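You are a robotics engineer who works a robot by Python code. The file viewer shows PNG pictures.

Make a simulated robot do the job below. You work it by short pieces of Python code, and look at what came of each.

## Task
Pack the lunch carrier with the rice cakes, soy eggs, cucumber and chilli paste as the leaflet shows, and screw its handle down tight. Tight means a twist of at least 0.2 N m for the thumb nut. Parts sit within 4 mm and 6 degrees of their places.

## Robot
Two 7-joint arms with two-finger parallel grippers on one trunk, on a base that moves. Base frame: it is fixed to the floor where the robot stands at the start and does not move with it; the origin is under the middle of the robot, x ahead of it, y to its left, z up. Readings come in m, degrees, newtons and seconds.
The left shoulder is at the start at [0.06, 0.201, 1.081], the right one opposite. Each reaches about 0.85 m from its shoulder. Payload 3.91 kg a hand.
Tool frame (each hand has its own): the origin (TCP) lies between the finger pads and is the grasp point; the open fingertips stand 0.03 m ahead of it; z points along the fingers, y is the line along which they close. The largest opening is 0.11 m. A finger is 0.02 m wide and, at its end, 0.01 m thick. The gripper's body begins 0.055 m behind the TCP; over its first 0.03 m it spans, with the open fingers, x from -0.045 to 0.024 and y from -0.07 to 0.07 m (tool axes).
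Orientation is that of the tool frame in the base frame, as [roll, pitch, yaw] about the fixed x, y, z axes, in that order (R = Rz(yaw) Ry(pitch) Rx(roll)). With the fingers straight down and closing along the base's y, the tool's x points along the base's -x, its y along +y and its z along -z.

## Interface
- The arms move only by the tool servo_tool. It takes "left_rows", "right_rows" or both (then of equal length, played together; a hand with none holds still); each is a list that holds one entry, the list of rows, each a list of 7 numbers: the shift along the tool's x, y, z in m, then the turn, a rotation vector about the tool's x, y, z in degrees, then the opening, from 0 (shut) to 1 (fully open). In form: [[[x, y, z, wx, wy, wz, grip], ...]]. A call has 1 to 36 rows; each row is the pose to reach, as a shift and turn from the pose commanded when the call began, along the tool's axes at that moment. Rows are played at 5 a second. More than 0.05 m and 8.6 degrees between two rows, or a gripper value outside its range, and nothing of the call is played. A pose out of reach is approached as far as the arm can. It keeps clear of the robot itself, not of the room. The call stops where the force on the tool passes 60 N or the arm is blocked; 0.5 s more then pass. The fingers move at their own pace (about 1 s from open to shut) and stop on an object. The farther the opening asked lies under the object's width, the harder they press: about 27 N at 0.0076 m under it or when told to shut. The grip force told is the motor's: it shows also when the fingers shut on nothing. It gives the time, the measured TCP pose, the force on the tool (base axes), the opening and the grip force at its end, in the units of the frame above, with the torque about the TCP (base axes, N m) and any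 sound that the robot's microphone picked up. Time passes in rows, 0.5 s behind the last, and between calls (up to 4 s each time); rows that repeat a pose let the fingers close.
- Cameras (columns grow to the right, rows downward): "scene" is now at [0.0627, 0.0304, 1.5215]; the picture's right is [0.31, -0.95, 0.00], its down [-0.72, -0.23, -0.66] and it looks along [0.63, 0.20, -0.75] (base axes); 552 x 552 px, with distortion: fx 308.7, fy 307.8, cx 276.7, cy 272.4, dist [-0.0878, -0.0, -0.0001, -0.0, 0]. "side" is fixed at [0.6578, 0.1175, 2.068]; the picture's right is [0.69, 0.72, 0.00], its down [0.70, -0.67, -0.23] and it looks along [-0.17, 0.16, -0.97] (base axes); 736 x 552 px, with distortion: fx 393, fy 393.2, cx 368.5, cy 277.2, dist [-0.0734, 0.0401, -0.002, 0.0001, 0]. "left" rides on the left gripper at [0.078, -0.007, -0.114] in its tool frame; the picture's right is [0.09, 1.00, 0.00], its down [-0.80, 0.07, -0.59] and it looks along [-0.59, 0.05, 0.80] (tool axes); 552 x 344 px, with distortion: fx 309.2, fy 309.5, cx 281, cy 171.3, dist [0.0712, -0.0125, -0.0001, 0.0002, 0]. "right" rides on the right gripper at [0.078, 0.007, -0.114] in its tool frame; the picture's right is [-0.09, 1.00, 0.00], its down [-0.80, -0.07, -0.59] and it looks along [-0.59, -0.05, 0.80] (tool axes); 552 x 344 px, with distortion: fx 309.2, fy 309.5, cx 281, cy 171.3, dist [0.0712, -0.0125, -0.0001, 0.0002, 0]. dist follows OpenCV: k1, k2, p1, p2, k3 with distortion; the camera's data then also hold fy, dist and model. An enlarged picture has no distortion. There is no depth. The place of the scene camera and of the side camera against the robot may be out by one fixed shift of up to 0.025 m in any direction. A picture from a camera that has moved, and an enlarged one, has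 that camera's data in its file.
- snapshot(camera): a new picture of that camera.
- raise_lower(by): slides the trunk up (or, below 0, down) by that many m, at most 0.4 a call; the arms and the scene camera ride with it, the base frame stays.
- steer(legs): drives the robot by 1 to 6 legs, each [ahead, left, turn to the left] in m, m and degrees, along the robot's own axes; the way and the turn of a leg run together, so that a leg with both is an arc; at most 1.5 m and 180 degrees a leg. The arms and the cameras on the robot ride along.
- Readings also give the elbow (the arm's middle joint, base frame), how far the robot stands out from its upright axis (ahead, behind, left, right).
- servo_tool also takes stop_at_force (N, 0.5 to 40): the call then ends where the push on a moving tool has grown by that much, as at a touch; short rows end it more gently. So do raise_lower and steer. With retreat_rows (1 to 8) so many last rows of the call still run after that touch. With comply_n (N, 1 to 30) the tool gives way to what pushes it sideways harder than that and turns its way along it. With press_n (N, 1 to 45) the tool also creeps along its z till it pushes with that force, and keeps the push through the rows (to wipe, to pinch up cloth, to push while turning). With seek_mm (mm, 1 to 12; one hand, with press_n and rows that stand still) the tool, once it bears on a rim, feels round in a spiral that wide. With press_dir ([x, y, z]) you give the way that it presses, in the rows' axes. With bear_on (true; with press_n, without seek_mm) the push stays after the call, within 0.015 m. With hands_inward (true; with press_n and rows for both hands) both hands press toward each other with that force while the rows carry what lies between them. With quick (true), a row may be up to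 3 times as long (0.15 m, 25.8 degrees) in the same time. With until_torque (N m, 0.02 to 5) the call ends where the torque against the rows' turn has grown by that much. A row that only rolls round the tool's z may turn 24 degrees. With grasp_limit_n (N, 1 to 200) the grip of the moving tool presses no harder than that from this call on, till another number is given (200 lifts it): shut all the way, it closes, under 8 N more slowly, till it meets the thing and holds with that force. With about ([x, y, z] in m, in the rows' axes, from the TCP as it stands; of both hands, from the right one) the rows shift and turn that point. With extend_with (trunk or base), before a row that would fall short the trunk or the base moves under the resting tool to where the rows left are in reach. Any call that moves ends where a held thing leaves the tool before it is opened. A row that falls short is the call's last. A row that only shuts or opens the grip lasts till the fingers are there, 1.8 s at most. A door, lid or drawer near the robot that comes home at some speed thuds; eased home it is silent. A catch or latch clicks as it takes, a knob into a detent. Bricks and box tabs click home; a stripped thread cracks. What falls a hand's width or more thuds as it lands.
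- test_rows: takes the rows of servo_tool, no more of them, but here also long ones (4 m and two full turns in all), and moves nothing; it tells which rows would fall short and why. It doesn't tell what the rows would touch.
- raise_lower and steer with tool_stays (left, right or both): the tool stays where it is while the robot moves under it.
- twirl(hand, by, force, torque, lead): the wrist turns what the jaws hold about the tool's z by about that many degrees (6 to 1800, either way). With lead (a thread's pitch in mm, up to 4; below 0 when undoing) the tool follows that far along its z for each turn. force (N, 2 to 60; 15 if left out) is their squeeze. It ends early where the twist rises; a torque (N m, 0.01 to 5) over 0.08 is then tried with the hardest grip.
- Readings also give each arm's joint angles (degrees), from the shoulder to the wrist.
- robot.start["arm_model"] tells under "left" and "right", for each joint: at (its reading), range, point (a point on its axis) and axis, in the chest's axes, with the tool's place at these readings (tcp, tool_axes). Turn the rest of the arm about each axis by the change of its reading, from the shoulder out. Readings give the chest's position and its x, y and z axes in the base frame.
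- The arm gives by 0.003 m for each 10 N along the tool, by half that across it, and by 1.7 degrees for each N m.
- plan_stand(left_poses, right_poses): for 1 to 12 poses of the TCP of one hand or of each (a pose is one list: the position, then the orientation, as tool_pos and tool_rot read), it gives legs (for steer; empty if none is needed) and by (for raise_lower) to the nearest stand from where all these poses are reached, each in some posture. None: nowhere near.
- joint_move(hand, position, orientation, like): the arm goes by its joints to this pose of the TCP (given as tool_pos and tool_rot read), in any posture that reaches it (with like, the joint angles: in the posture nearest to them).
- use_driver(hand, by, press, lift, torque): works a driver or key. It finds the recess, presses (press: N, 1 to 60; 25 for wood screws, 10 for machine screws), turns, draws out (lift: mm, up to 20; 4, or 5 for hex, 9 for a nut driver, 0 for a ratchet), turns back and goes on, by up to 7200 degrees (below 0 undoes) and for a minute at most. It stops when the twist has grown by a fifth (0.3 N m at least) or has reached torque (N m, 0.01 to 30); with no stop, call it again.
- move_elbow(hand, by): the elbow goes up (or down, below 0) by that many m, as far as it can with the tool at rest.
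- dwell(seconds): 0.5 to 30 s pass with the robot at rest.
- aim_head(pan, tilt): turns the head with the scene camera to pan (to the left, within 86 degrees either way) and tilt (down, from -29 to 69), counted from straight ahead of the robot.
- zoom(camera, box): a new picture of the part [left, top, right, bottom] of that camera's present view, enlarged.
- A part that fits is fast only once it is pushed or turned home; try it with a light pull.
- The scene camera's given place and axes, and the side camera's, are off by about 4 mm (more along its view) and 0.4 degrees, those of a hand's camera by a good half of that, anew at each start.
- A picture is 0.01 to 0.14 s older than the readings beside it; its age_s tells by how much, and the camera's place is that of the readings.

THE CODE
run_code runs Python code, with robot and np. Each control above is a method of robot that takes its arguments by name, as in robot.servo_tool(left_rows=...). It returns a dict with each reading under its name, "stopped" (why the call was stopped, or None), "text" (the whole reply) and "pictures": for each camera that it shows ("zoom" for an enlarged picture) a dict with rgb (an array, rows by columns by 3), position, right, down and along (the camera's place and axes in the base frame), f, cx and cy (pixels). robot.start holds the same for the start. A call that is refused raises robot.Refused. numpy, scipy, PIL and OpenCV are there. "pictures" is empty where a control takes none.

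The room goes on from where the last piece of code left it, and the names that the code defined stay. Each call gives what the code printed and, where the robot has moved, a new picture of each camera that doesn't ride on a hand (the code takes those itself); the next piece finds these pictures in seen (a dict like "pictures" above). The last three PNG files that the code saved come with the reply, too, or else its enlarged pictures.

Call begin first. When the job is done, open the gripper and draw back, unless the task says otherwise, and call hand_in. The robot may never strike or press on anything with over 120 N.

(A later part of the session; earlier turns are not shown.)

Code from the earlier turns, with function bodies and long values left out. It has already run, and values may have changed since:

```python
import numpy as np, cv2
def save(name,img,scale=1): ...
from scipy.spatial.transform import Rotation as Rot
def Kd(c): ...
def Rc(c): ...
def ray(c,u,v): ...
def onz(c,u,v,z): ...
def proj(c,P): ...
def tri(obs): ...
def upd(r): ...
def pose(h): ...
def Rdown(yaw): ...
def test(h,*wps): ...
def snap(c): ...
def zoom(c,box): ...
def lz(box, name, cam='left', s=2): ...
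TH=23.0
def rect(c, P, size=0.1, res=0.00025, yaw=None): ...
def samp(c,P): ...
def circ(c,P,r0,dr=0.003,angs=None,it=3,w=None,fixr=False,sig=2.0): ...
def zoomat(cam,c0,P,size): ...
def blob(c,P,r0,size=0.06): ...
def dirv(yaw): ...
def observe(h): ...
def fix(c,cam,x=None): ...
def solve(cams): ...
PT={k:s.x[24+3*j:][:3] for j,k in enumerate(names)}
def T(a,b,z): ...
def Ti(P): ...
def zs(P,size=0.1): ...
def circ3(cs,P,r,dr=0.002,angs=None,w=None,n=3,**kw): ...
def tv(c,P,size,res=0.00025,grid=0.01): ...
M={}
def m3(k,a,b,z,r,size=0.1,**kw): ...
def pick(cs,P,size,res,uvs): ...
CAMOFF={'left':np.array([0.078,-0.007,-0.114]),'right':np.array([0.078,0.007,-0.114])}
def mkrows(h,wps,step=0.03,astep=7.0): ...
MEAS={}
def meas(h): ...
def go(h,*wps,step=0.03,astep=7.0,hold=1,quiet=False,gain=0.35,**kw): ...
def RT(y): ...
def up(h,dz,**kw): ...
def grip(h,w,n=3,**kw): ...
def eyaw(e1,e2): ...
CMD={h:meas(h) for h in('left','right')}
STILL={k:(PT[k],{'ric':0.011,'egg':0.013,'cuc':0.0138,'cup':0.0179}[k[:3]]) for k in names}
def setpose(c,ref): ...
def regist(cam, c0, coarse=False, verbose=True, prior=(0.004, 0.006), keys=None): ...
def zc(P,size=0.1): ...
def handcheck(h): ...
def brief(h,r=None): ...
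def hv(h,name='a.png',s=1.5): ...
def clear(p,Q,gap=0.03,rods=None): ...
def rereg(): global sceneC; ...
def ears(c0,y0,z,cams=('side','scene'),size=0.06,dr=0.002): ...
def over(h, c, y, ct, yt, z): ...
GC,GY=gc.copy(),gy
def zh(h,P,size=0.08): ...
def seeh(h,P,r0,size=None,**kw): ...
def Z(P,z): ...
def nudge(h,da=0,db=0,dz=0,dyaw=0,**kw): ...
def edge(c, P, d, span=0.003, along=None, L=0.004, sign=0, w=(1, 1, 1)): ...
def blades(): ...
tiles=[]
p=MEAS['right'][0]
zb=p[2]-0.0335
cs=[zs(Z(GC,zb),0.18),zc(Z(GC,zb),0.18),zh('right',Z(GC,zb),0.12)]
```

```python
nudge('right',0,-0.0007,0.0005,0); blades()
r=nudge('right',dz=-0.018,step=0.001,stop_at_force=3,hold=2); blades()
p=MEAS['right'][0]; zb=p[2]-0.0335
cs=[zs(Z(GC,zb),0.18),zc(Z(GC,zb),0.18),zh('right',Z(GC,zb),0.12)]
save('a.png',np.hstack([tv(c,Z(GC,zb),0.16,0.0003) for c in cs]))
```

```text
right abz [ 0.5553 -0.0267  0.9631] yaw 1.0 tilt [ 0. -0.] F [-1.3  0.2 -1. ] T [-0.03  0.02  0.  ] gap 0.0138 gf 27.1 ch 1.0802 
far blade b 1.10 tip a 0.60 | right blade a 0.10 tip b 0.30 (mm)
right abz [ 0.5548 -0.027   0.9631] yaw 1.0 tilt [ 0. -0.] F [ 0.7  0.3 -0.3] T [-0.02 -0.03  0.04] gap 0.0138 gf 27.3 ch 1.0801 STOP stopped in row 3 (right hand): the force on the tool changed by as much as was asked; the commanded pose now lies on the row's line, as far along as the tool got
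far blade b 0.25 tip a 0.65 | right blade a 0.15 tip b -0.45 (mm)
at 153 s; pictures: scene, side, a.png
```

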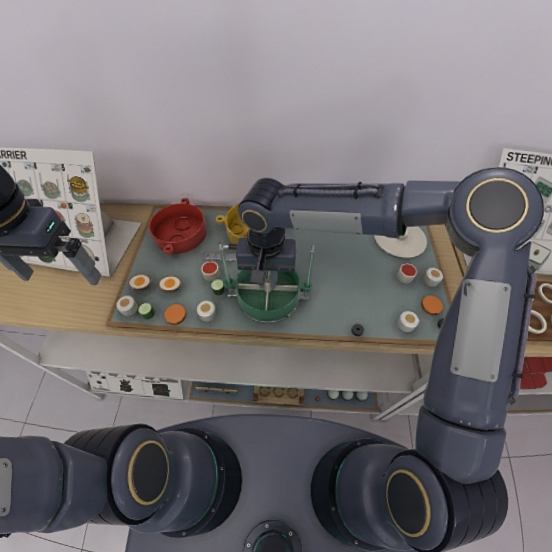

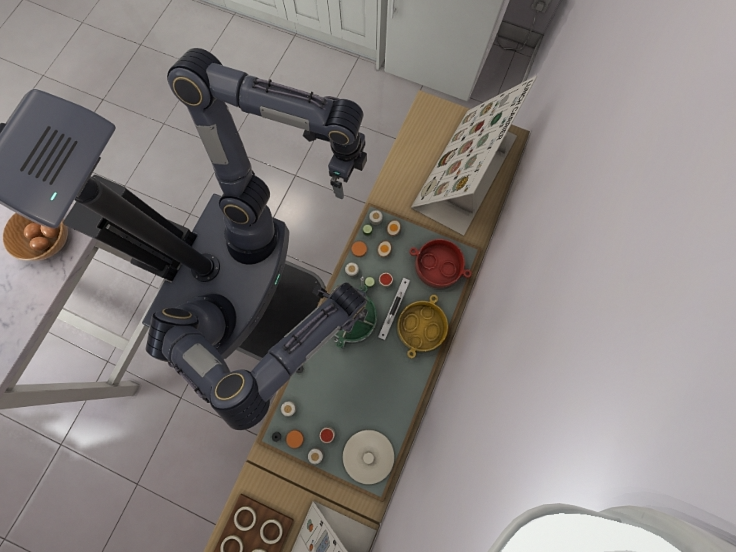

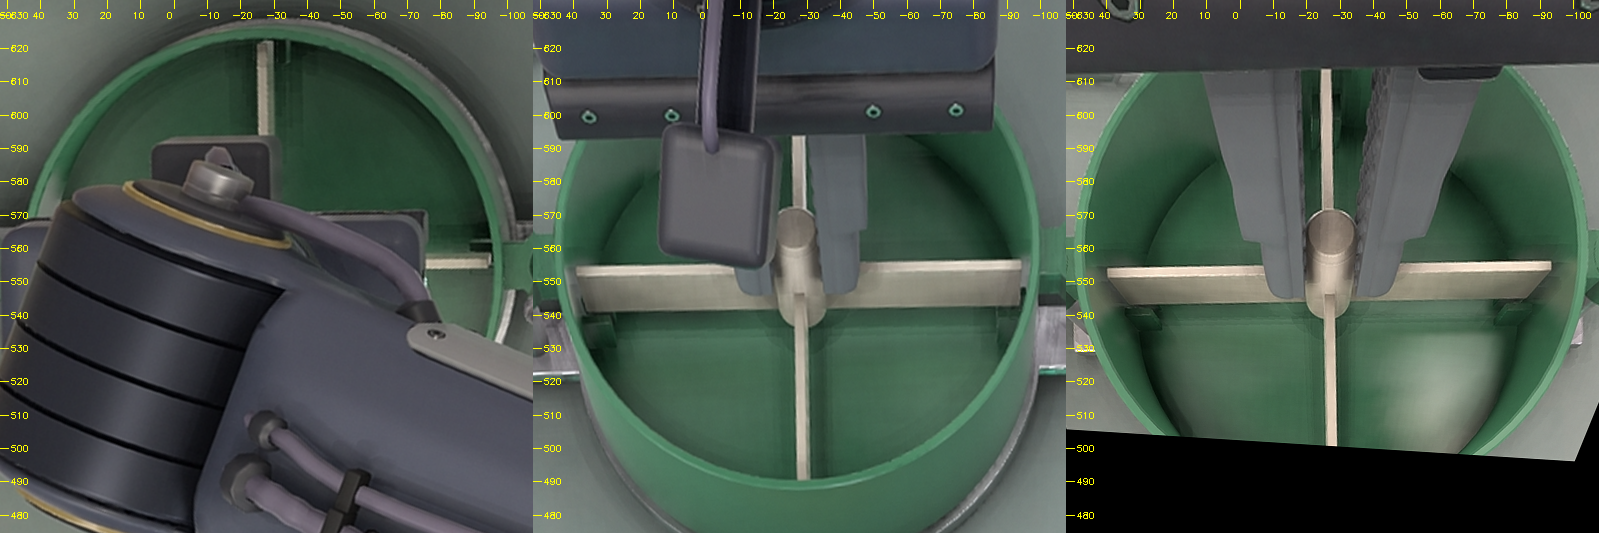

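```python
r=nudge('right',dz=-0.0015,hold=4); blades()
tiles=[]
for an in(0,90,270):
    P=Z(GC+0.064*dirv(TH+GY+an),0.912); tiles.append(tv(zh('right',P,0.04),P,0.03,0.00009,0.005))
save('b.png',np.hstack(tiles))
```

```text
right abz [ 0.5552 -0.0283  0.9602] yaw 1.0 tilt [ 0. -0.] F [-0.   0.1 -0.2] T [-0.02 -0.02 -0.01] gap 0.0138 gf 26.9 ch 1.0802 
far blade b 0.15 tip a 0.50 | right blade a -0.05 tip b -0.65 (mm)
at 154 s; pictures: scene, side, b.png
```

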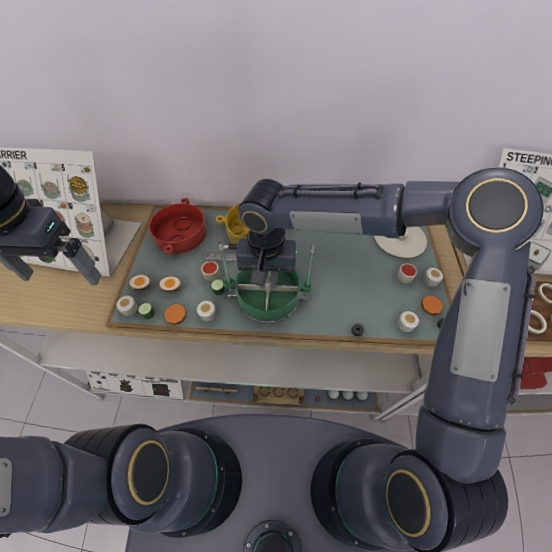

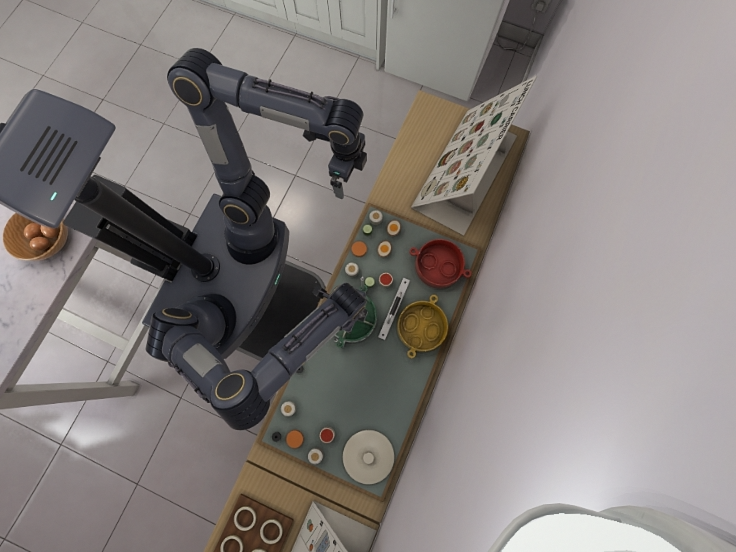

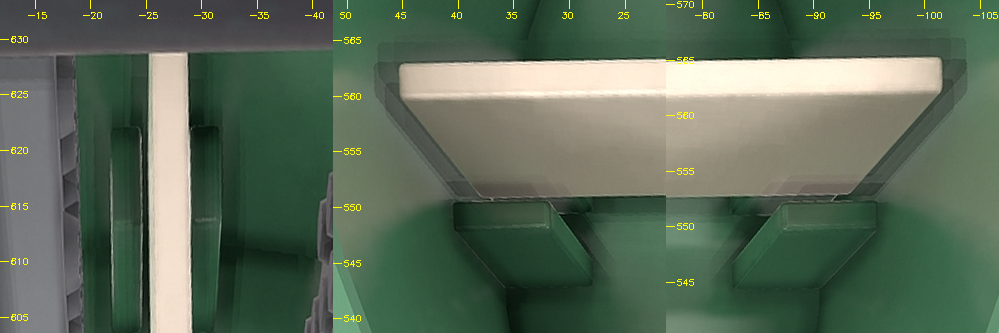

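```python
r=nudge('right',dz=-0.016,step=0.001,stop_at_force=3,hold=2); blades()
p=MEAS['right'][0]; zb=p[2]-0.0335
cs=[zs(Z(GC,zb),0.18),zc(Z(GC,zb),0.18),zh('right',Z(GC,zb),0.12)]
save('a.png',np.hstack([tv(c,Z(GC,zb),0.16,0.0003) for c in cs]))
```

```text
right abz [ 0.5557 -0.0274  0.949 ] yaw 1.0 tilt [ 0. -0.] F [-0.4 -0.6  0. ] T [-0.01  0.    0.02] gap 0.0138 gf 27.5 ch 1.0802 STOP stopped in row 13 (right hand): the force on the tool changed by as much as was asked; the commanded pose now lies on the row's line, as far along as the tool got
far blade b 0.55 tip a 1.10 | right blade a 0.50 tip b -0.00 (mm)
at 157 s; pictures: scene, side, a.png
```

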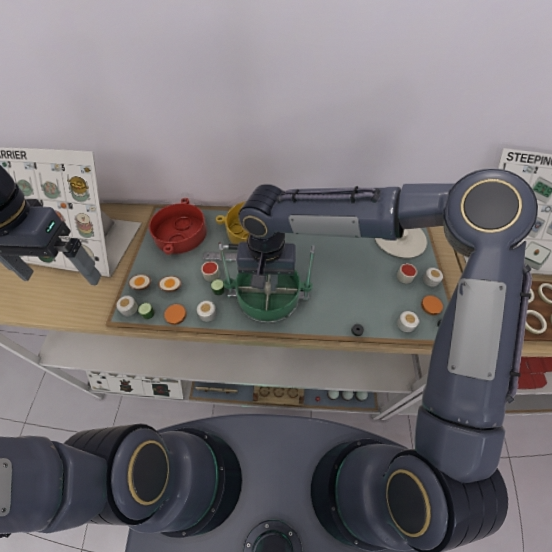

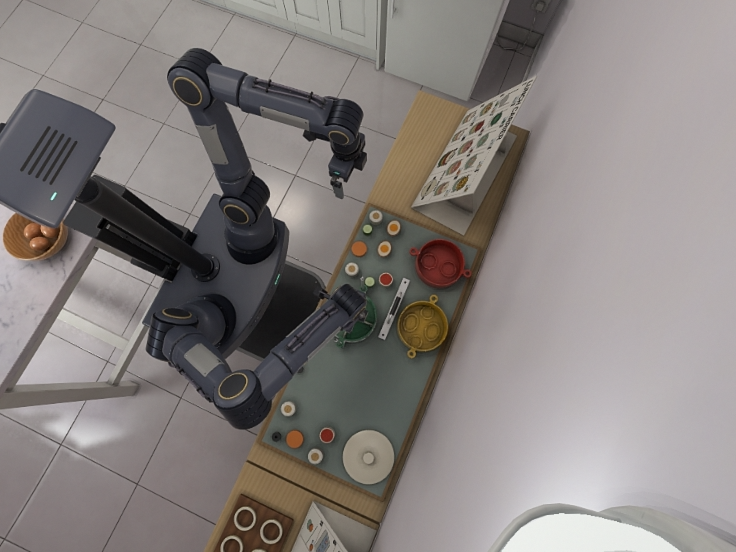

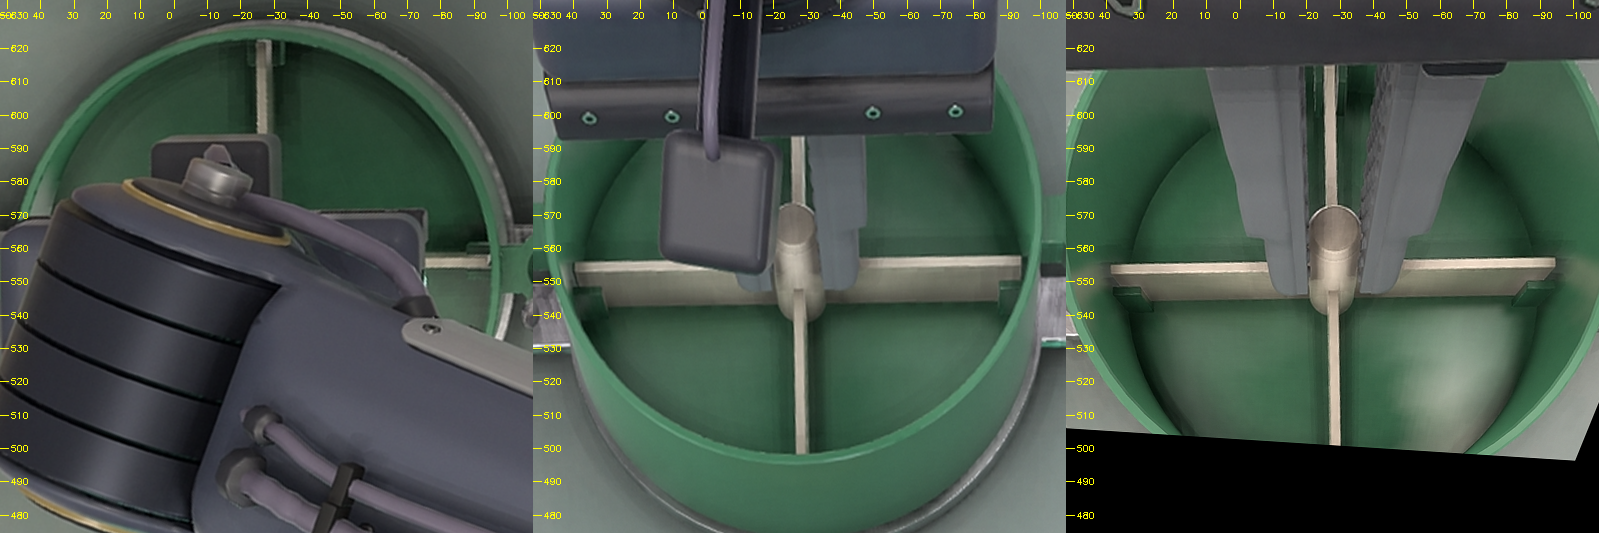

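```python
nudge('right',dz=-0.0005)
grip('right',0.028,3)
go('right',(Z(CMD['right'][0],1.13),),step=0.015)
go('right',(T(0.52,-0.22,1.15),RT(-25),0.04/0.11),step=0.02,hold=3)
rereg()
def toolview(c,h,axis,off,size=0.26,res=0.0004,zc_=-0.07):
    p,Q=MEAS[h]; n=int(size/res); a=(np.arange(n)-(n-1)/2)*res
    U,V=np.meshgrid(a,a+zc_)
    q=np.stack([0*U+off,-U,V],-1) if axis=='x' else np.stack([U,0*U+off,V],-1)
    uv=proj(c,p+Q.apply(q.reshape(-1,3))).reshape(n,n,2).astype(np.float32)
    img=cv2.remap(np.ascontiguousarray(c['rgb']),uv[...,0],uv[...,1],cv2.INTER_CUBIC).copy()
    for t in np.arange(-0.12,0.121,0.02):
        u=int(round((n-1)/2+t/res)); cv2.line(img,(u,0),(u,n),(255,255,0),1) if abs(round(t*1000))%60==0 else cv2.line(img,(u,0),(u,10),(255,255,0),1); cv2.putText(img,'%d'%round((-t if axis=='x' else t)*1000),(u-10,22),0,0.35,(255,255,0),1)
    for t in np.arange(-0.18,0.05,0.02):
        v=int(round((n-1)/2+(t-zc_)/res)); cv2.line(img,(0,v),(10,v),(255,255,0),1); cv2.putText(img,'%d'%round(t*1000),(12,v+3),0,0.35,(255,255,0),1)
    return img
c=zc(MEAS['right'][0]+[0,0,0.07],0.26); im1=toolview(c,'right','x',0.024)
im1b=toolview(c,'right','x',0.01)
go('right',(T(0.52,-0.22,1.15),RT(-115)),step=0.02,hold=3)
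c=zc(MEAS['right'][0]+[0,0,0.07],0.26); im2=toolview(c,'right','y',-0.058); im3=toolview(c,'right','y',0.0)
save('a.png',np.hstack([im1,im1b])); save('b.png',np.hstack([im2,im3]))
cs=[zs(GC,0.2),zc(GC,0.2)]
save('c.png',np.hstack([tv(c,Z(GC,0.915),0.2,0.0003,0.01) for c in cs]))
```

```text
right abz [ 0.5557 -0.0275  0.9488] yaw 1.0 tilt [-0.1 -0. ] F [-0.5  0.5  1.6] T [ 0.04 -0.06  0.02] gap 0.0138 gf 26.5 ch 1.0802 
right abz [ 0.5556 -0.0274  0.9487] yaw 1.0 tilt [-0.1 -0. ] F [ 0.1 -0.   0.6] T [ 0.01 -0.    0.02] gap 0.0276 gf 0.1 ch 1.0802 
right abz [ 0.5559 -0.0272  1.1314] yaw 1.0 tilt [-0.1 -0. ] F [ 0.2 -0.2  0.1] T [0. 0. 0.] gap 0.0276 gf 0.0 ch 1.0801 
right abz [ 0.5201 -0.2196  1.1504] yaw -24.9 tilt [ 0.1 -0. ] F [-0.1 -0.2  0.2] T [-0.02 -0.    0.  ] gap 0.0396 gf 0.0 ch 1.0804 
reg scene 16 shift [ 0.9  0.2 -0.6] rot [ 0.01 -0.03  0.02] rms 0.16
right abz [ 0.519  -0.2198  1.1499] yaw -115.1 tilt [-0.1 -0.2] F [ 0.1  0.1 -0.2] T [0.01 0.01 0.01] gap 0.0396 gf 0.1 ch 1.0802
at 168 s; pictures: scene, side, a.png, b.png, c.png
```

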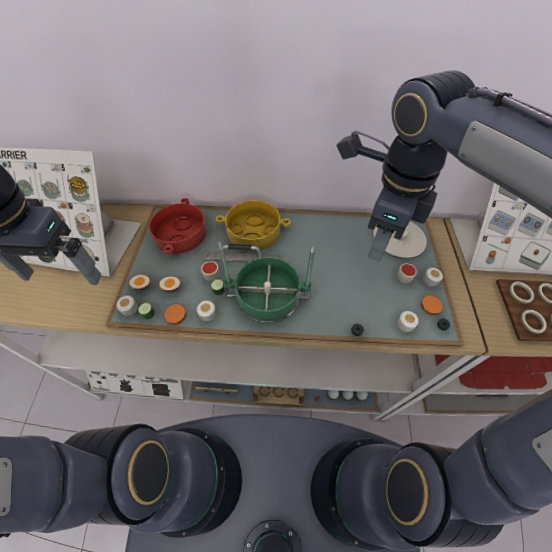

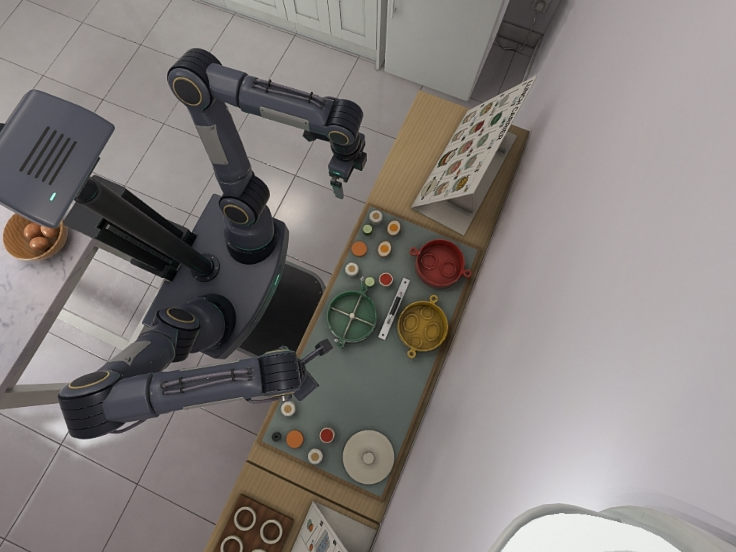

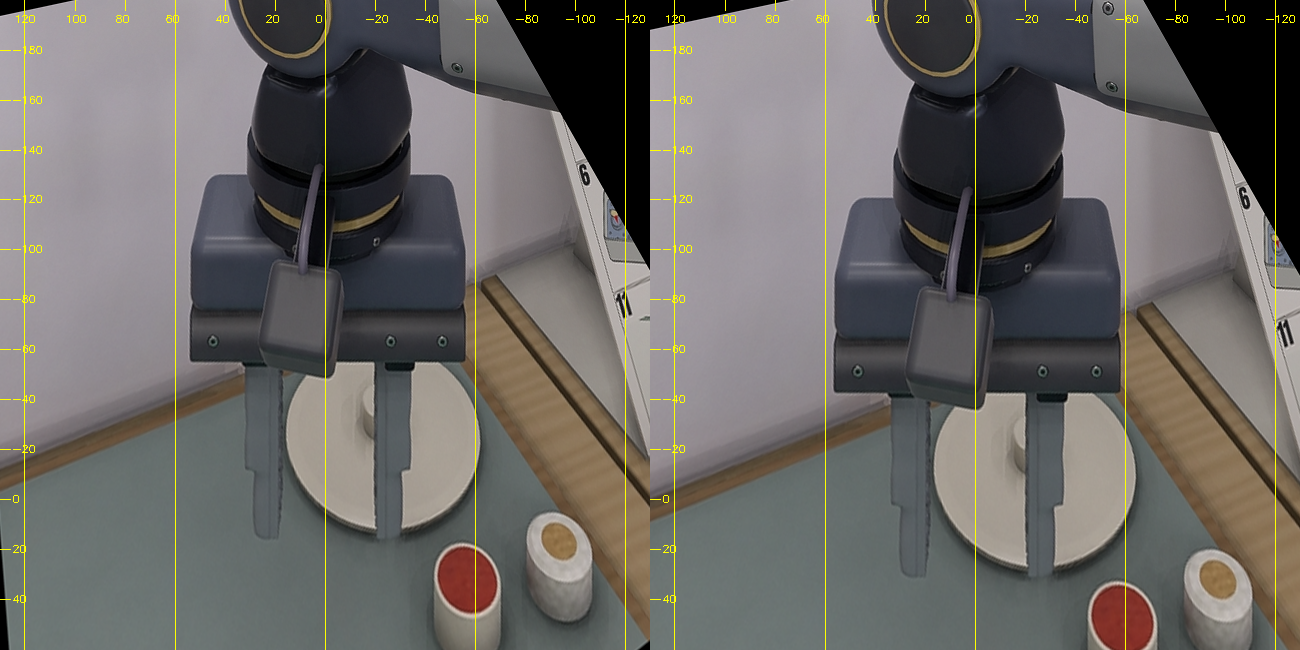

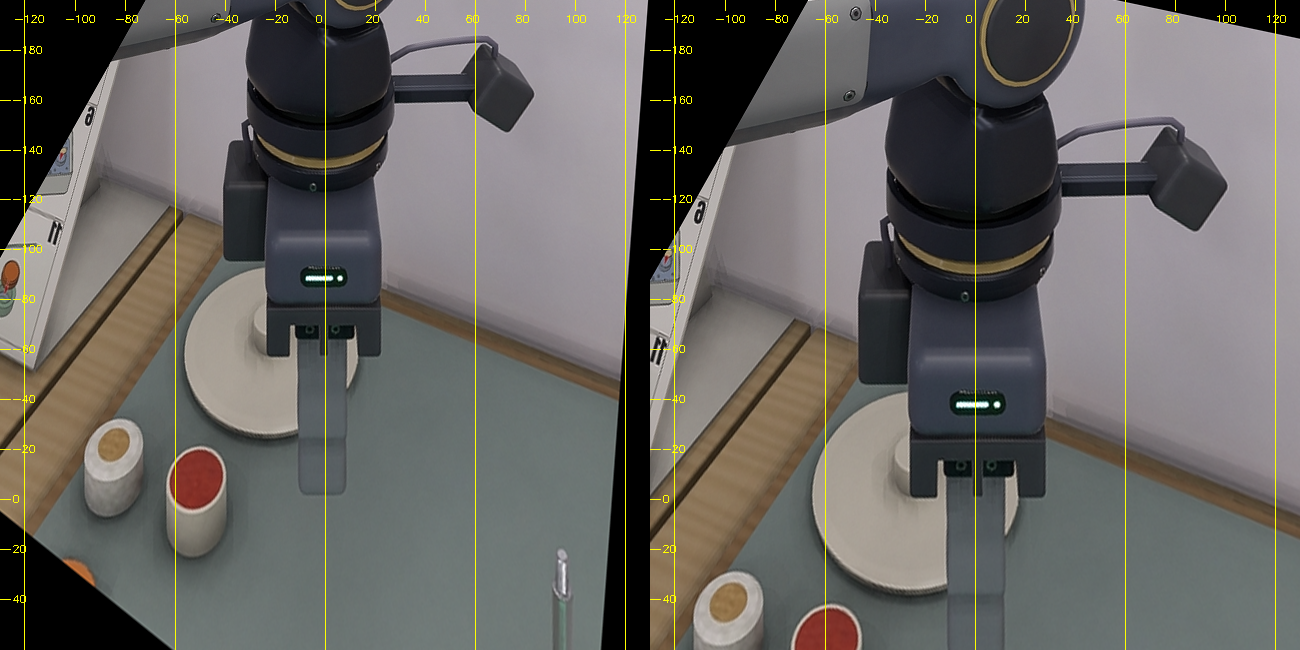

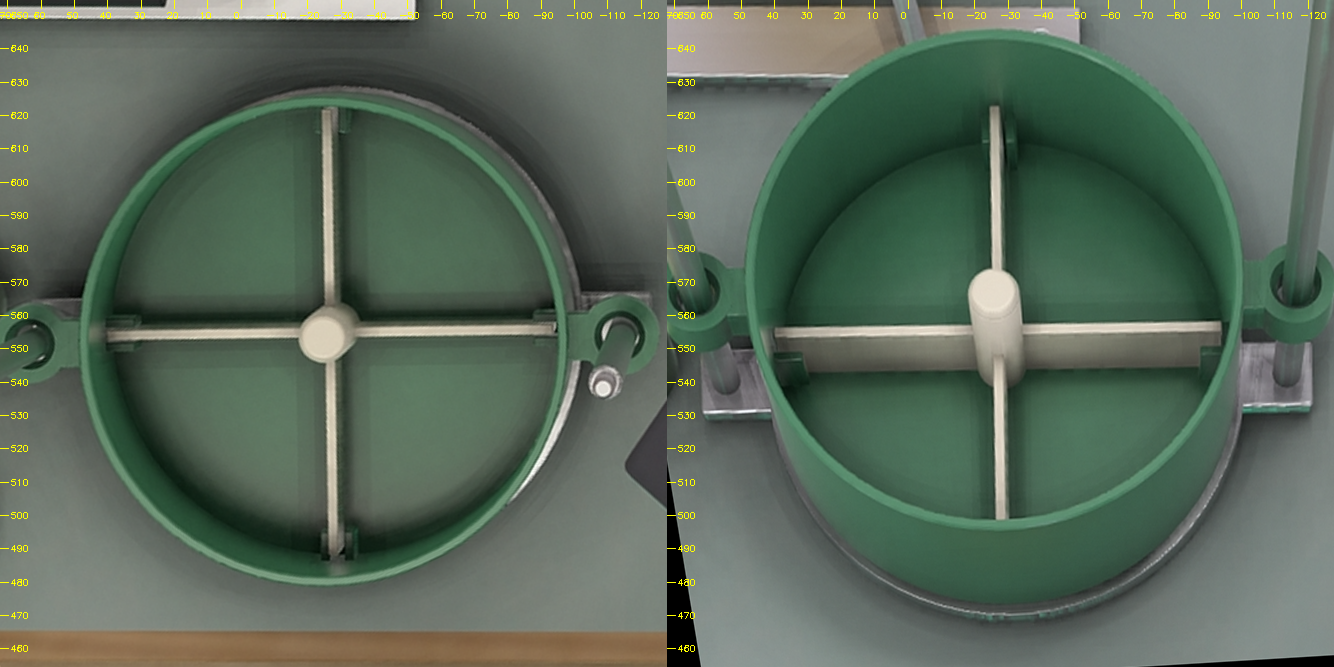

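```python
def clear(p,Q,gap=0.03,rods=None):
    rods=rods or [M['tipL'],M['tipR']]
    pts=np.array([[r[0],r[1],z] for r in rods for z in np.arange(0.9,1.073,0.003)])
    q=Q.inv().apply(pts-p); q[:,1]=np.abs(q[:,1])
    def box(lo,hi): return np.linalg.norm(np.maximum(0,np.maximum(np.array(lo)-q,q-np.array(hi))),axis=1).min()
    d={'finger':box([-0.011,gap/2,-0.07],[0.011,gap/2+0.016,0.03]),'body':box([-0.024,0,-0.102],[0.024,0.056,-0.055]),'box':box([-0.046,0,-0.105],[0,0.022,-0.055]),
       'cam':box([0.064,0,-0.15],[0.102,0.025,-0.104]),'stem':box([0.0,0,-0.15],[0.08,0.015,-0.118]),
       'flange':np.hypot(np.maximum(0,np.hypot(q[:,0],q[:,1])-0.037),np.maximum(0,q[:,2]+0.10)).min()}
    k=min(d,key=d.get); return round(float(d[k])-0.0045,4),k
def fingerpts(p,Q,gap,th=0.0105):
    return np.array([p+Q.apply([x,s*y,0]) for s in(1,-1) for x in np.linspace(-0.01,0.01,5) for y in np.linspace(gap/2,gap/2+th,4)])
def L(da,db,c=None,y=None):
    c=GC if c is None else c; y=GY if y is None else y
    return c+da*dirv(TH+y)+db*dirv(TH+y+90)
RQ={'FL':(0.028,0.028),'FR':(0.028,-0.028),'NL':(-0.028,0.028),'NR':(-0.028,-0.028)}
for k,(da,db) in RQ.items():
    P=L(da,db); rad=np.degrees(np.arctan2(db,da))
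    for flip in(0,180):
      for dy in(-20,-10,0,10,20):
        y=(GY+rad+flip+dy+180)%360-180
        if abs(y)>125+35: continue
        Q=RT(y); p=Z(P+0.003*dirv(TH+GY+rad+dy),0.9445); fp=fingerpts(p,Q,0.046)
        wall=0.0695-np.linalg.norm((fp-GC)[:,:2],axis=1).max()
        nb=min(np.linalg.norm((fp-L(*v))[:,:2],axis=1).min()-0.02 for kk,v in RQ.items() if kk!=k)
        print(k,'yaw %.0f'%y,clear(p,Q,0.046),'wall %.4f nb %.4f'%(wall,nb))
```

```text
FL yaw 26 (0.0049, 'body') wall 0.0007 nb 0.0040
FL yaw 36 (0.0041, 'body') wall 0.0037 nb 0.0080
FL yaw 46 (0.0014, 'body') wall 0.0071 nb 0.0132
FL yaw 56 (0.0002, 'body') wall 0.0037 nb 0.0080
FL yaw 66 (0.0095, 'body') wall 0.0007 nb 0.0040
FL yaw -154 (0.0049, 'body') wall 0.0007 nb 0.0040
FL yaw -144 (0.0041, 'body') wall 0.0037 nb 0.0080
FL yaw -134 (0.0014, 'body') wall 0.0071 nb 0.0132
FL yaw -124 (0.0002, 'body') wall 0.0037 nb 0.0080
FL yaw -114 (0.0095, 'body') wall 0.0007 nb 0.0040
FR yaw -64 (0.0101, 'body') wall 0.0007 nb 0.0040
FR yaw -54 (0.0009, 'body') wall 0.0037 nb 0.0080
FR yaw -44 (0.0019, 'body') wall 0.0071 nb 0.0132
FR yaw -34 (0.0047, 'body') wall 0.0037 nb 0.0080
FR yaw -24 (0.0055, 'body') wall 0.0007 nb 0.0040
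FR yaw 116 (0.0101, 'body') wall 0.0007 nb 0.0040
FR yaw 126 (0.0009, 'body') wall 0.0037 nb 0.0080
FR yaw 136 (0.0019, 'body') wall 0.0071 nb 0.0132
FR yaw 146 (0.0047, 'body') wall 0.0037 nb 0.0080
FR yaw 156 (0.0055, 'body') wall 0.0007 nb 0.0040
NL yaw 116 (0.0102, 'body') wall 0.0007 nb 0.0040
NL yaw 126 (0.001, 'body') wall 0.0037 nb 0.0080
NL yaw 136 (0.0002, 'body') wall 0.0071 nb 0.0132
NL yaw 146 (0.0031, 'body') wall 0.0037 nb 0.0080
NL yaw 156 (0.0041, 'body') wall 0.0007 nb 0.0040
NL yaw -64 (0.0102, 'body') wall 0.0007 nb 0.0040
NL yaw -54 (0.001, 'body') wall 0.0037 nb 0.0080
NL yaw -44 (0.0002, 'body') wall 0.0071 nb 0.0132
NL yaw -34 (0.0031, 'body') wall 0.0037 nb 0.0080
NL yaw -24 (0.0041, 'body') wall 0.0007 nb 0.0040
NR yaw -154 (0.0048, 'body') wall 0.0007 nb 0.0040
NR yaw -144 (0.0037, 'body') wall 0.0037 nb 0.0080
NR yaw -134 (0.0007, 'body') wall 0.0071 nb 0.0132
NR yaw -124 (0.0016, 'body') wall 0.0037 nb 0.0080
NR yaw -114 (0.0108, 'body') wall 0.0007 nb 0.0040
NR yaw 26 (0.0048, 'body') wall 0.0007 nb 0.0040
NR yaw 36 (0.0037, 'body') wall 0.0037 nb 0.0080
NR yaw 46 (0.0007, 'body') wall 0.0071 nb 0.0132
NR yaw 56 (0.0016, 'body') wall 0.0037 nb 0.0080
NR yaw 66 (0.0108, 'body') wall 0.0007 nb 0.0040
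at 168 s; pictures: none, as the robot has not moved
```

```python
def Qlean(y,lean):  # lean>0: fingers point toward the hand's 'ahead' (-x tool), body leans to the camera side
    return RT(y)*Rot.from_euler('y',-lean,degrees=True)
def grasp_pose(P,ztip,y,lean,off=0):
    # the fingertip edge crosses the thing's axis at height ztip; off = pad middle ahead (-x tool) of the axis
    Q=Qlean(y,lean); return Z(P,ztip)+Q.apply([-off,0,-0.03]),Q
def f3(p,Q,gap):
    pts=[[x,s*y,z] for s in(1,-1) for z in np.arange(0.03,-0.04,-0.004) for x in np.linspace(-0.01,0.01,5) for y in np.linspace(gap/2,gap/2+(0.0102 if z>0.002 else 0.0142),3)]
    return p+Q.apply(pts)
def loc(pts,c,y): d=pts-c; return np.stack([d@dirv(TH+y),d@dirv(TH+y+90),pts[:,2]],-1)
def dcyl(q,a,b,r,ztop): return np.hypot(np.maximum(0,np.hypot(q[:,0]-a,q[:,1]-b)-r),np.maximum(0,q[:,2]-ztop)).min()
def dwall(q,ztop): return np.hypot(np.maximum(0,0.0692-np.hypot(q[:,0],q[:,1])),np.maximum(0,q[:,2]-ztop)).min()
print(Qlean(0,20).apply([0,0,1]))
for k,y0,sg in(('FL',46,1),('NL',-44,-1)):
    da,db=RQ[k]; P=L(da,db); res=[]
    for y in range(y0-16,y0+17,4):
        for lean in(10,15,20,25,30):
            for off in(0,0.002,0.004):
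                p,Q=grasp_pose(P,0.898+0.0165,y,sg*lean,sg*off); q=loc(f3(p,Q,0.045),GC,GY)
                bl=np.hypot(np.maximum(0,np.minimum(abs(q[:,0]),abs(q[:,1]))-0.0015),np.maximum(0,q[:,2]-0.915)).min()
                nb=min(dcyl(q,*v,0.02,0.9265) for kk,v in RQ.items() if kk!=k); w=dwall(q,0.9395)
                rod=min(clear(p+[0,0,dz],Q,0.045)[0] for dz in(0,0.02,0.04,0.06))
                res.append((round(min(w,nb,rod,bl+0.005),4),y,lean,off,round(bl,4),round(nb,4),round(w,4),rod))
    for r in sorted(res,reverse=True)[:6]: print(k,[float(x) for x in r])
```

```text
[ 0.3148  0.1336 -0.9397]
FL [0.005, 54.0, 15.0, 0.002, 0.0, 0.005, 0.0056, 0.0165]
FL [0.005, 54.0, 10.0, 0.002, 0.0, 0.0064, 0.0054, 0.0145]
FL [0.005, 50.0, 25.0, 0.004, 0.0, 0.0059, 0.006, 0.0203]
FL [0.005, 50.0, 20.0, 0.004, 0.0, 0.0073, 0.0056, 0.02]
FL [0.005, 50.0, 20.0, 0.002, 0.0, 0.0055, 0.0072, 0.0209]
FL [0.005, 50.0, 15.0, 0.004, 0.0, 0.0086, 0.0053, 0.0164]
NL [0.005, -36.0, 15.0, 0.002, 0.0, 0.005, 0.0056, 0.0081]
NL [0.005, -40.0, 25.0, 0.004, 0.0, 0.0059, 0.006, 0.0195]
NL [0.005, -40.0, 20.0, 0.004, 0.0, 0.0073, 0.0056, 0.0169]
NL [0.005, -40.0, 20.0, 0.002, 0.0, 0.0055, 0.0072, 0.0187]
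NL [0.005, -40.0, 15.0, 0.004, 0.0, 0.0086, 0.0053, 0.0096]
NL [0.005, -40.0, 15.0, 0.002, 0.0, 0.0067, 0.0069, 0.0114]
at 168 s; pictures: none, as the robot has not moved
```

```python
ZM=0.8887; HELD={}
def travel(h,p,Q,g=None,zs_=1.15):
    p0,Q0=CMD[h]
    if p0[2]<zs_-0.003: go(h,(Z(p0,zs_),),step=0.025,hold=0,quiet=True)
    tgt=Z(p,max(zs_,p[2])); p0,Q0=CMD[h]
    t=test(h,(tgt,Q),(p,Q))
    assert 'every row' in t,t
    ang=np.degrees((Q0.inv()*Q).magnitude()); 
    go(h,(tgt,Q,g),step=0.025,astep=6.5,hold=1,quiet=True)
def pickup(h,name,P,rf,htip,y,lean=0,off=0,gopen=0.056,force=8,hover=0.02,tol=0.004,zs_=1.15):
    STILL.pop(name,None)
    p,Q=grasp_pose(P,ZM+htip,y,lean,off); dzh=P[2]+hover-(ZM+htip)
    cl=min(clear(p+[0,0,d],Q,gopen) for d in np.arange(0,0.2,0.01)); print('rod clearance',cl); assert cl[0]>0.005
    travel(h,p,Q,gopen/0.11,zs_)
    go(h,(p+[0,0,dzh],Q),step=0.018,hold=3)
    P1,r,fr,cz=seeh(h,P,rf)
    if np.linalg.norm(P1-P)>tol or fr<0.7 or abs(r-rf)>0.001: hv(h); raise RuntimeError('thing is not where expected')
    r=go(h,(p,Q),step=0.005,hold=1,stop_at_force=3)
    if r['stopped']: hv(h); raise RuntimeError('touched')
    P1,r,fr,cz=seeh(h,P,rf)
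    if np.linalg.norm(P1-P)>tol or fr<0.7: hv(h); raise RuntimeError('thing moved')
    grip(h,0,7,grasp_limit_n=force)
    p,Q=CMD[h]; pm,Qm=MEAS[h]
    up(h,0.03,step=0.008,hold=2)
    pn,Qn=MEAS[h]; P2,r,fr,cz=seeh(h,P+[0,0,0.03],rf)
    cpos=np.array(snap(h)['position'])-Qn.apply(CAMOFF[h])
    P2[2]=P[2]+0.03; d=P2-Z(cpos,CMD[h][0][2]); HELD[h]=Qn.inv().apply(d); print('  in hand',HELD[h],'ideal',Q.inv().apply(P-p))
    hv(h)
pickup('right','riceC',PT['riceC'],0.011,0.0165,-44,15,0.004)
```

```text
rod clearance (0.154, 'body')
right abz [ 0.4915 -0.3344  0.967 ] yaw -43.8 tilt [ 10.8 -10.4] F [ 0.2 -0.2 -0.3] T [-0.01 -0.02  0.  ] gap 0.0557 gf 0.1 ch 1.0807 
  hand sees [ 0.4949 -0.3379  0.9172] d [0.  1.5] r 0.0110 q 1.00
right abz [ 0.4922 -0.3365  0.9349] yaw -44.4 tilt [ 10.6 -10. ] F [ 0.8 -0.4 -0.8] T [-0.02 -0.   -0.03] gap 0.0557 gf 0.0 ch 1.0807 
  hand sees [ 0.4937 -0.3394  0.9172] d [-1.2  0. ] r 0.0110 q 1.00
right abz [ 0.4927 -0.3365  0.9349] yaw -44.4 tilt [10.3 -9.9] F [-0.   0.1  0.1] T [ 0.02  0.04 -0.02] gap 0.0388 gf 7.2 ch 1.0807 
right abz [ 0.4925 -0.3365  0.9643] yaw -44.4 tilt [ 10.2 -10. ] F [ 0.4  0.1 -0.2] T [ 0.    0.03 -0.01] gap 0.0388 gf 7.2 ch 1.0807 
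  hand sees [ 0.4944 -0.3382  0.9472] d [-0.4  1.2] r 0.0109 q 1.00
  in hand [0.0015 0.0001 0.0178] ideal [ 0.0008 -0.0001  0.0183]
at 180 s; pictures: scene, side, a.png
```

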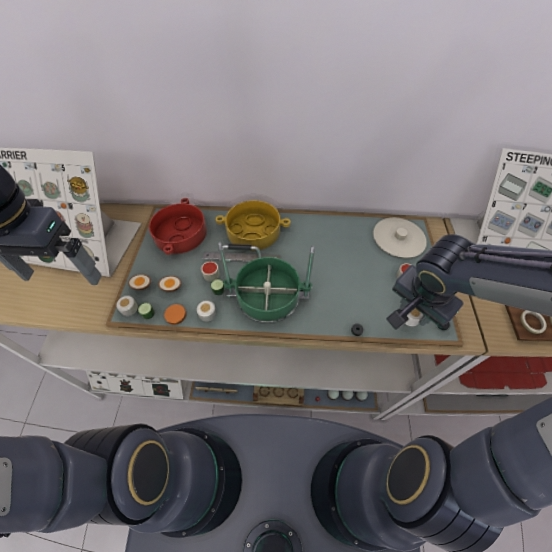

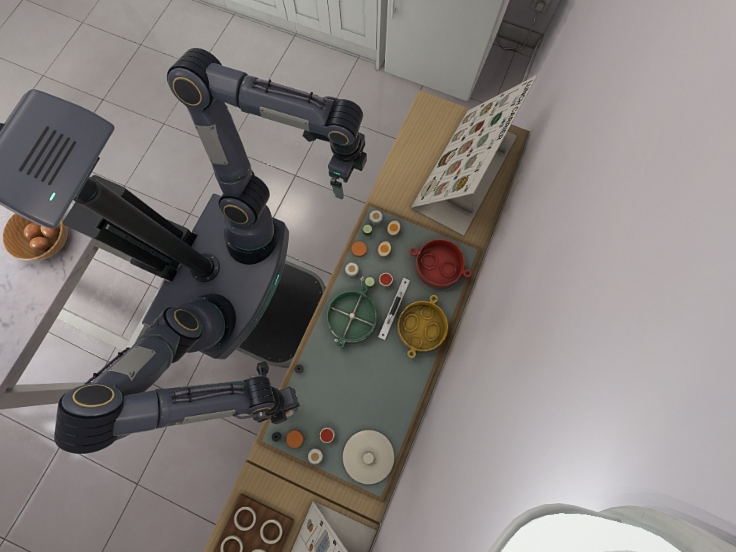

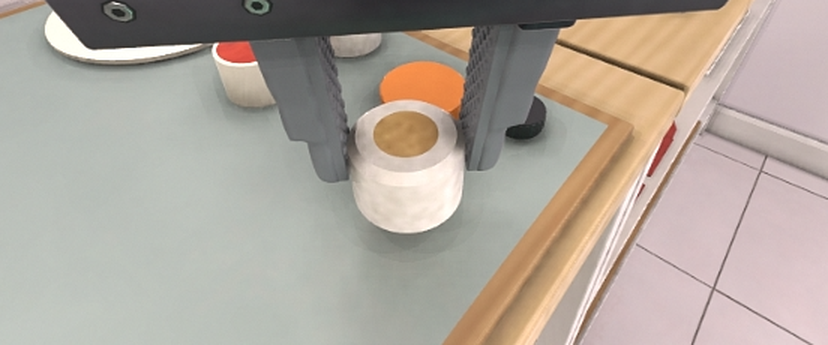

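```python
def setdown(h,Ptop,y,lean,rf,gopen,hov=0.05,pre=0.008,over=0.003,minclear=0.005,zs_=1.16):
    Q=Qlean(y,lean); p=Ptop-Q.apply(HELD[h])
    cl=min(clear(p+[0,0,d],Q,gopen) for d in np.arange(0,0.2,0.01)); print('rod clearance',cl); assert cl[0]>minclear
    travel(h,p,Q,None,zs_)
    go(h,(p+[0,0,max(hov,1.12-p[2])],Q),step=0.012,hold=1,quiet=True)
    r=go(h,(p+[0,0,hov],Q),step=0.005,hold=1,stop_at_force=4)
    if r['stopped']: hv(h); raise RuntimeError('touched high')
    go(h,(p+[0,0,hov-0.002],Q),hold=2,quiet=True)
    r=go(h,(p+[0,0,pre],Q),step=0.004,hold=2,stop_at_force=3)
    if r['stopped']: hv(h); raise RuntimeError('touched early')
    P1,rr,fr,cz=seeh(h,Ptop+[0,0,pre],rf)
    return p,Q
def touchdown(h,p,Q,over=0.003,f=2.5):
    r=go(h,(p-[0,0,over],Q),step=0.001,hold=2,stop_at_force=f,gain=0)
    print('  rest %.1f mm above plan'%((MEAS[h][0][2]-p[2])*1000),'touched' if r['stopped'] else 'NO TOUCH'); return r
def letgo(h,gopen,zup=1.15,dz=-0.0005):
    if dz: nudge(h,dz=dz,quiet=True)
    grip(h,gopen,4)
    r=go(h,(CMD[h][0]+[0,0,0.04],),step=0.005,hold=0,stop_at_force=4,gain=0,quiet=True)
    if r['stopped']: brief(h,r); raise RuntimeError('caught on the way up')
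    go(h,(Z(CMD[h][0],zup),),step=0.02)
p,Q=setdown('right',Z(L(*RQ['FR']),0.9265),-44,15,0.011,0.045)
touchdown('right',p,Q)
hv('right'); rereg(); save('b.png',zc(Z(GC,0.96),0.24)['rgb'],1.5)
```

```text
rod clearance (0.0123, 'body')
right abz [ 0.5806 -0.0541  0.9927] yaw -44.1 tilt [ 10.8 -10.3] F [-0.5 -0.4  0.1] T [ 0.    0.   -0.01] gap 0.0388 gf 7.2 ch 1.0807 
right abz [ 0.5804 -0.0543  0.952 ] yaw -44.0 tilt [ 10.2 -10.5] F [-0.1  0.2 -0.1] T [-0.02 -0.01 -0.04] gap 0.0388 gf 7.4 ch 1.0805 
  hand sees [ 0.5834 -0.0572  0.9345] d [ 0.4 -1.9] r 0.0110 q 1.00
right abz [ 0.5809 -0.0537  0.9467] yaw -43.5 tilt [ 10.9 -10.3] F [-0.3  0.3 -0.9] T [-0.03  0.02 -0.02] gap 0.0388 gf 7.1 ch 1.0805 STOP stopped in row 8 (right hand): the force on the tool changed by as much as was asked; the commanded pose now lies on the row's line, as far along as the tool got
  rest 2.6 mm above plan touched
reg scene 14 shift [-0.9 -0.1  0.7] rot [-0.    0.03 -0.02] rms 0.16
at 198 s; pictures: scene, side, a.png, b.png
```

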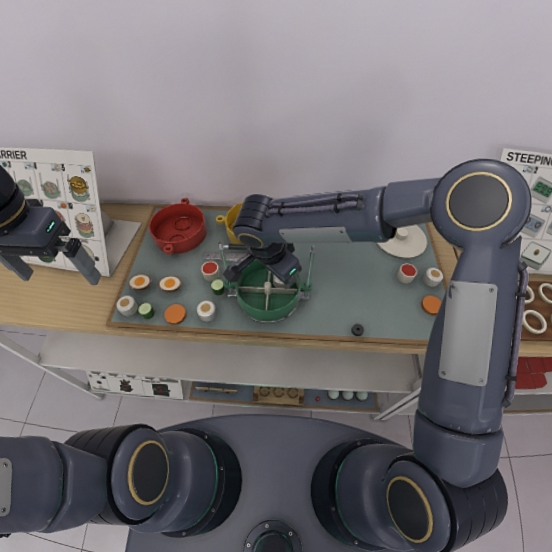

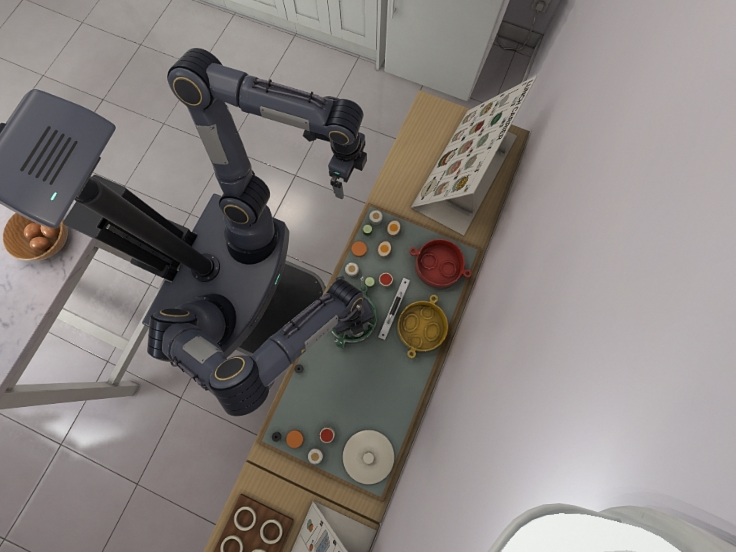

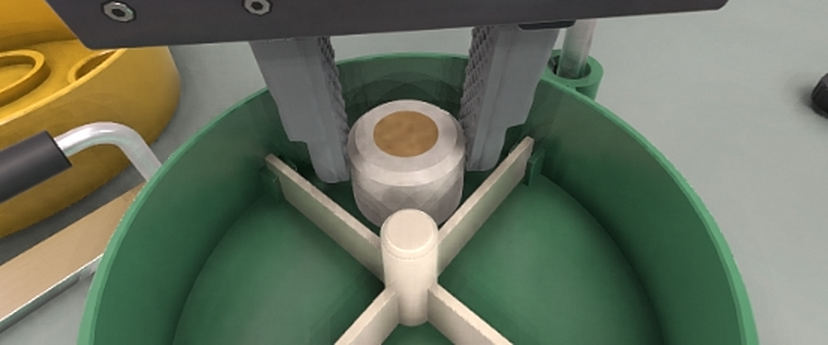

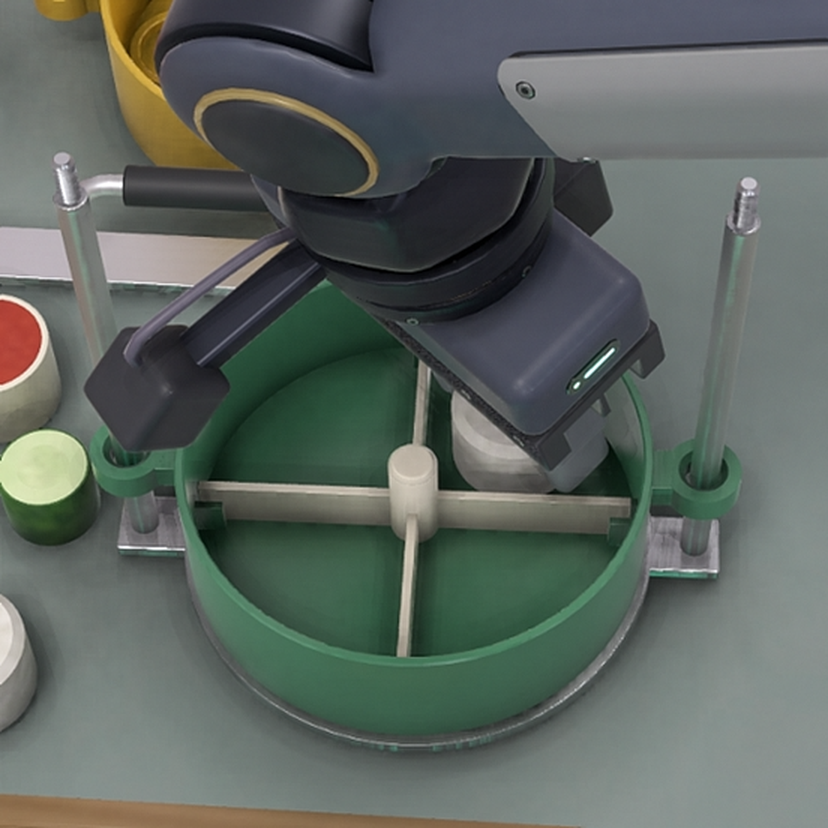

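```python
letgo('right',0.0455)
go('right',(T(0.55,-0.30,1.15),RT(0)),step=0.025,astep=6.5)
def check(name,P,r0,**kw):
    cs=[zs(P,0.07),zc(P,0.07)]; P1=blob(cs[0],P,r0,2*r0+0.024); P1,q,e=circ3(cs,P1,r0,dr=0.0015,**kw)
    print(name,Ti(P1),'err mm',np.round(Ti(P1-P)*1000,1),[(float(a),float(b)) for a,b in q],e); return P1
rereg(); P1=check('riceFR',Z(L(*RQ['FR']),0.9275),0.011)
save('c.png',np.hstack([tv(c,Z(GC,0.9275),0.2,0.0003,0.01) for c in [zs(GC,0.2),zc(GC,0.2)]]))
```

```text
right abz [ 0.5822 -0.0539  0.9459] yaw -43.5 tilt [ 10.8 -10.4] F [-0.   0.1  0.1] T [ 0.   -0.02  0.02] gap 0.0461 gf 0.2 ch 1.0805 
right abz [ 0.5815 -0.0536  1.1494] yaw -43.5 tilt [ 10.8 -10.4] F [-0.4  0.9  0. ] T [-0.02 -0.01  0.  ] gap 0.0461 gf 0.1 ch 1.0805 
right abz [ 0.5488 -0.3002  1.1494] yaw -0.2 tilt [-0.3 -0.1] F [-0.6  0.2 -0.1] T [-0.03  0.04  0.02] gap 0.0461 gf 0.1 ch 1.0799 
reg scene 15 shift [ 1.2  0.2 -0.7] rot [ 0.01 -0.04  0.03] rms 0.16
riceFR [ 0.5839 -0.0568  0.9284] err mm [ 1.  -1.5  0.9] [(0.0109, 1.0), (0.011, 1.0)] 0.09
at 208 s; pictures: scene, side, c.png
```

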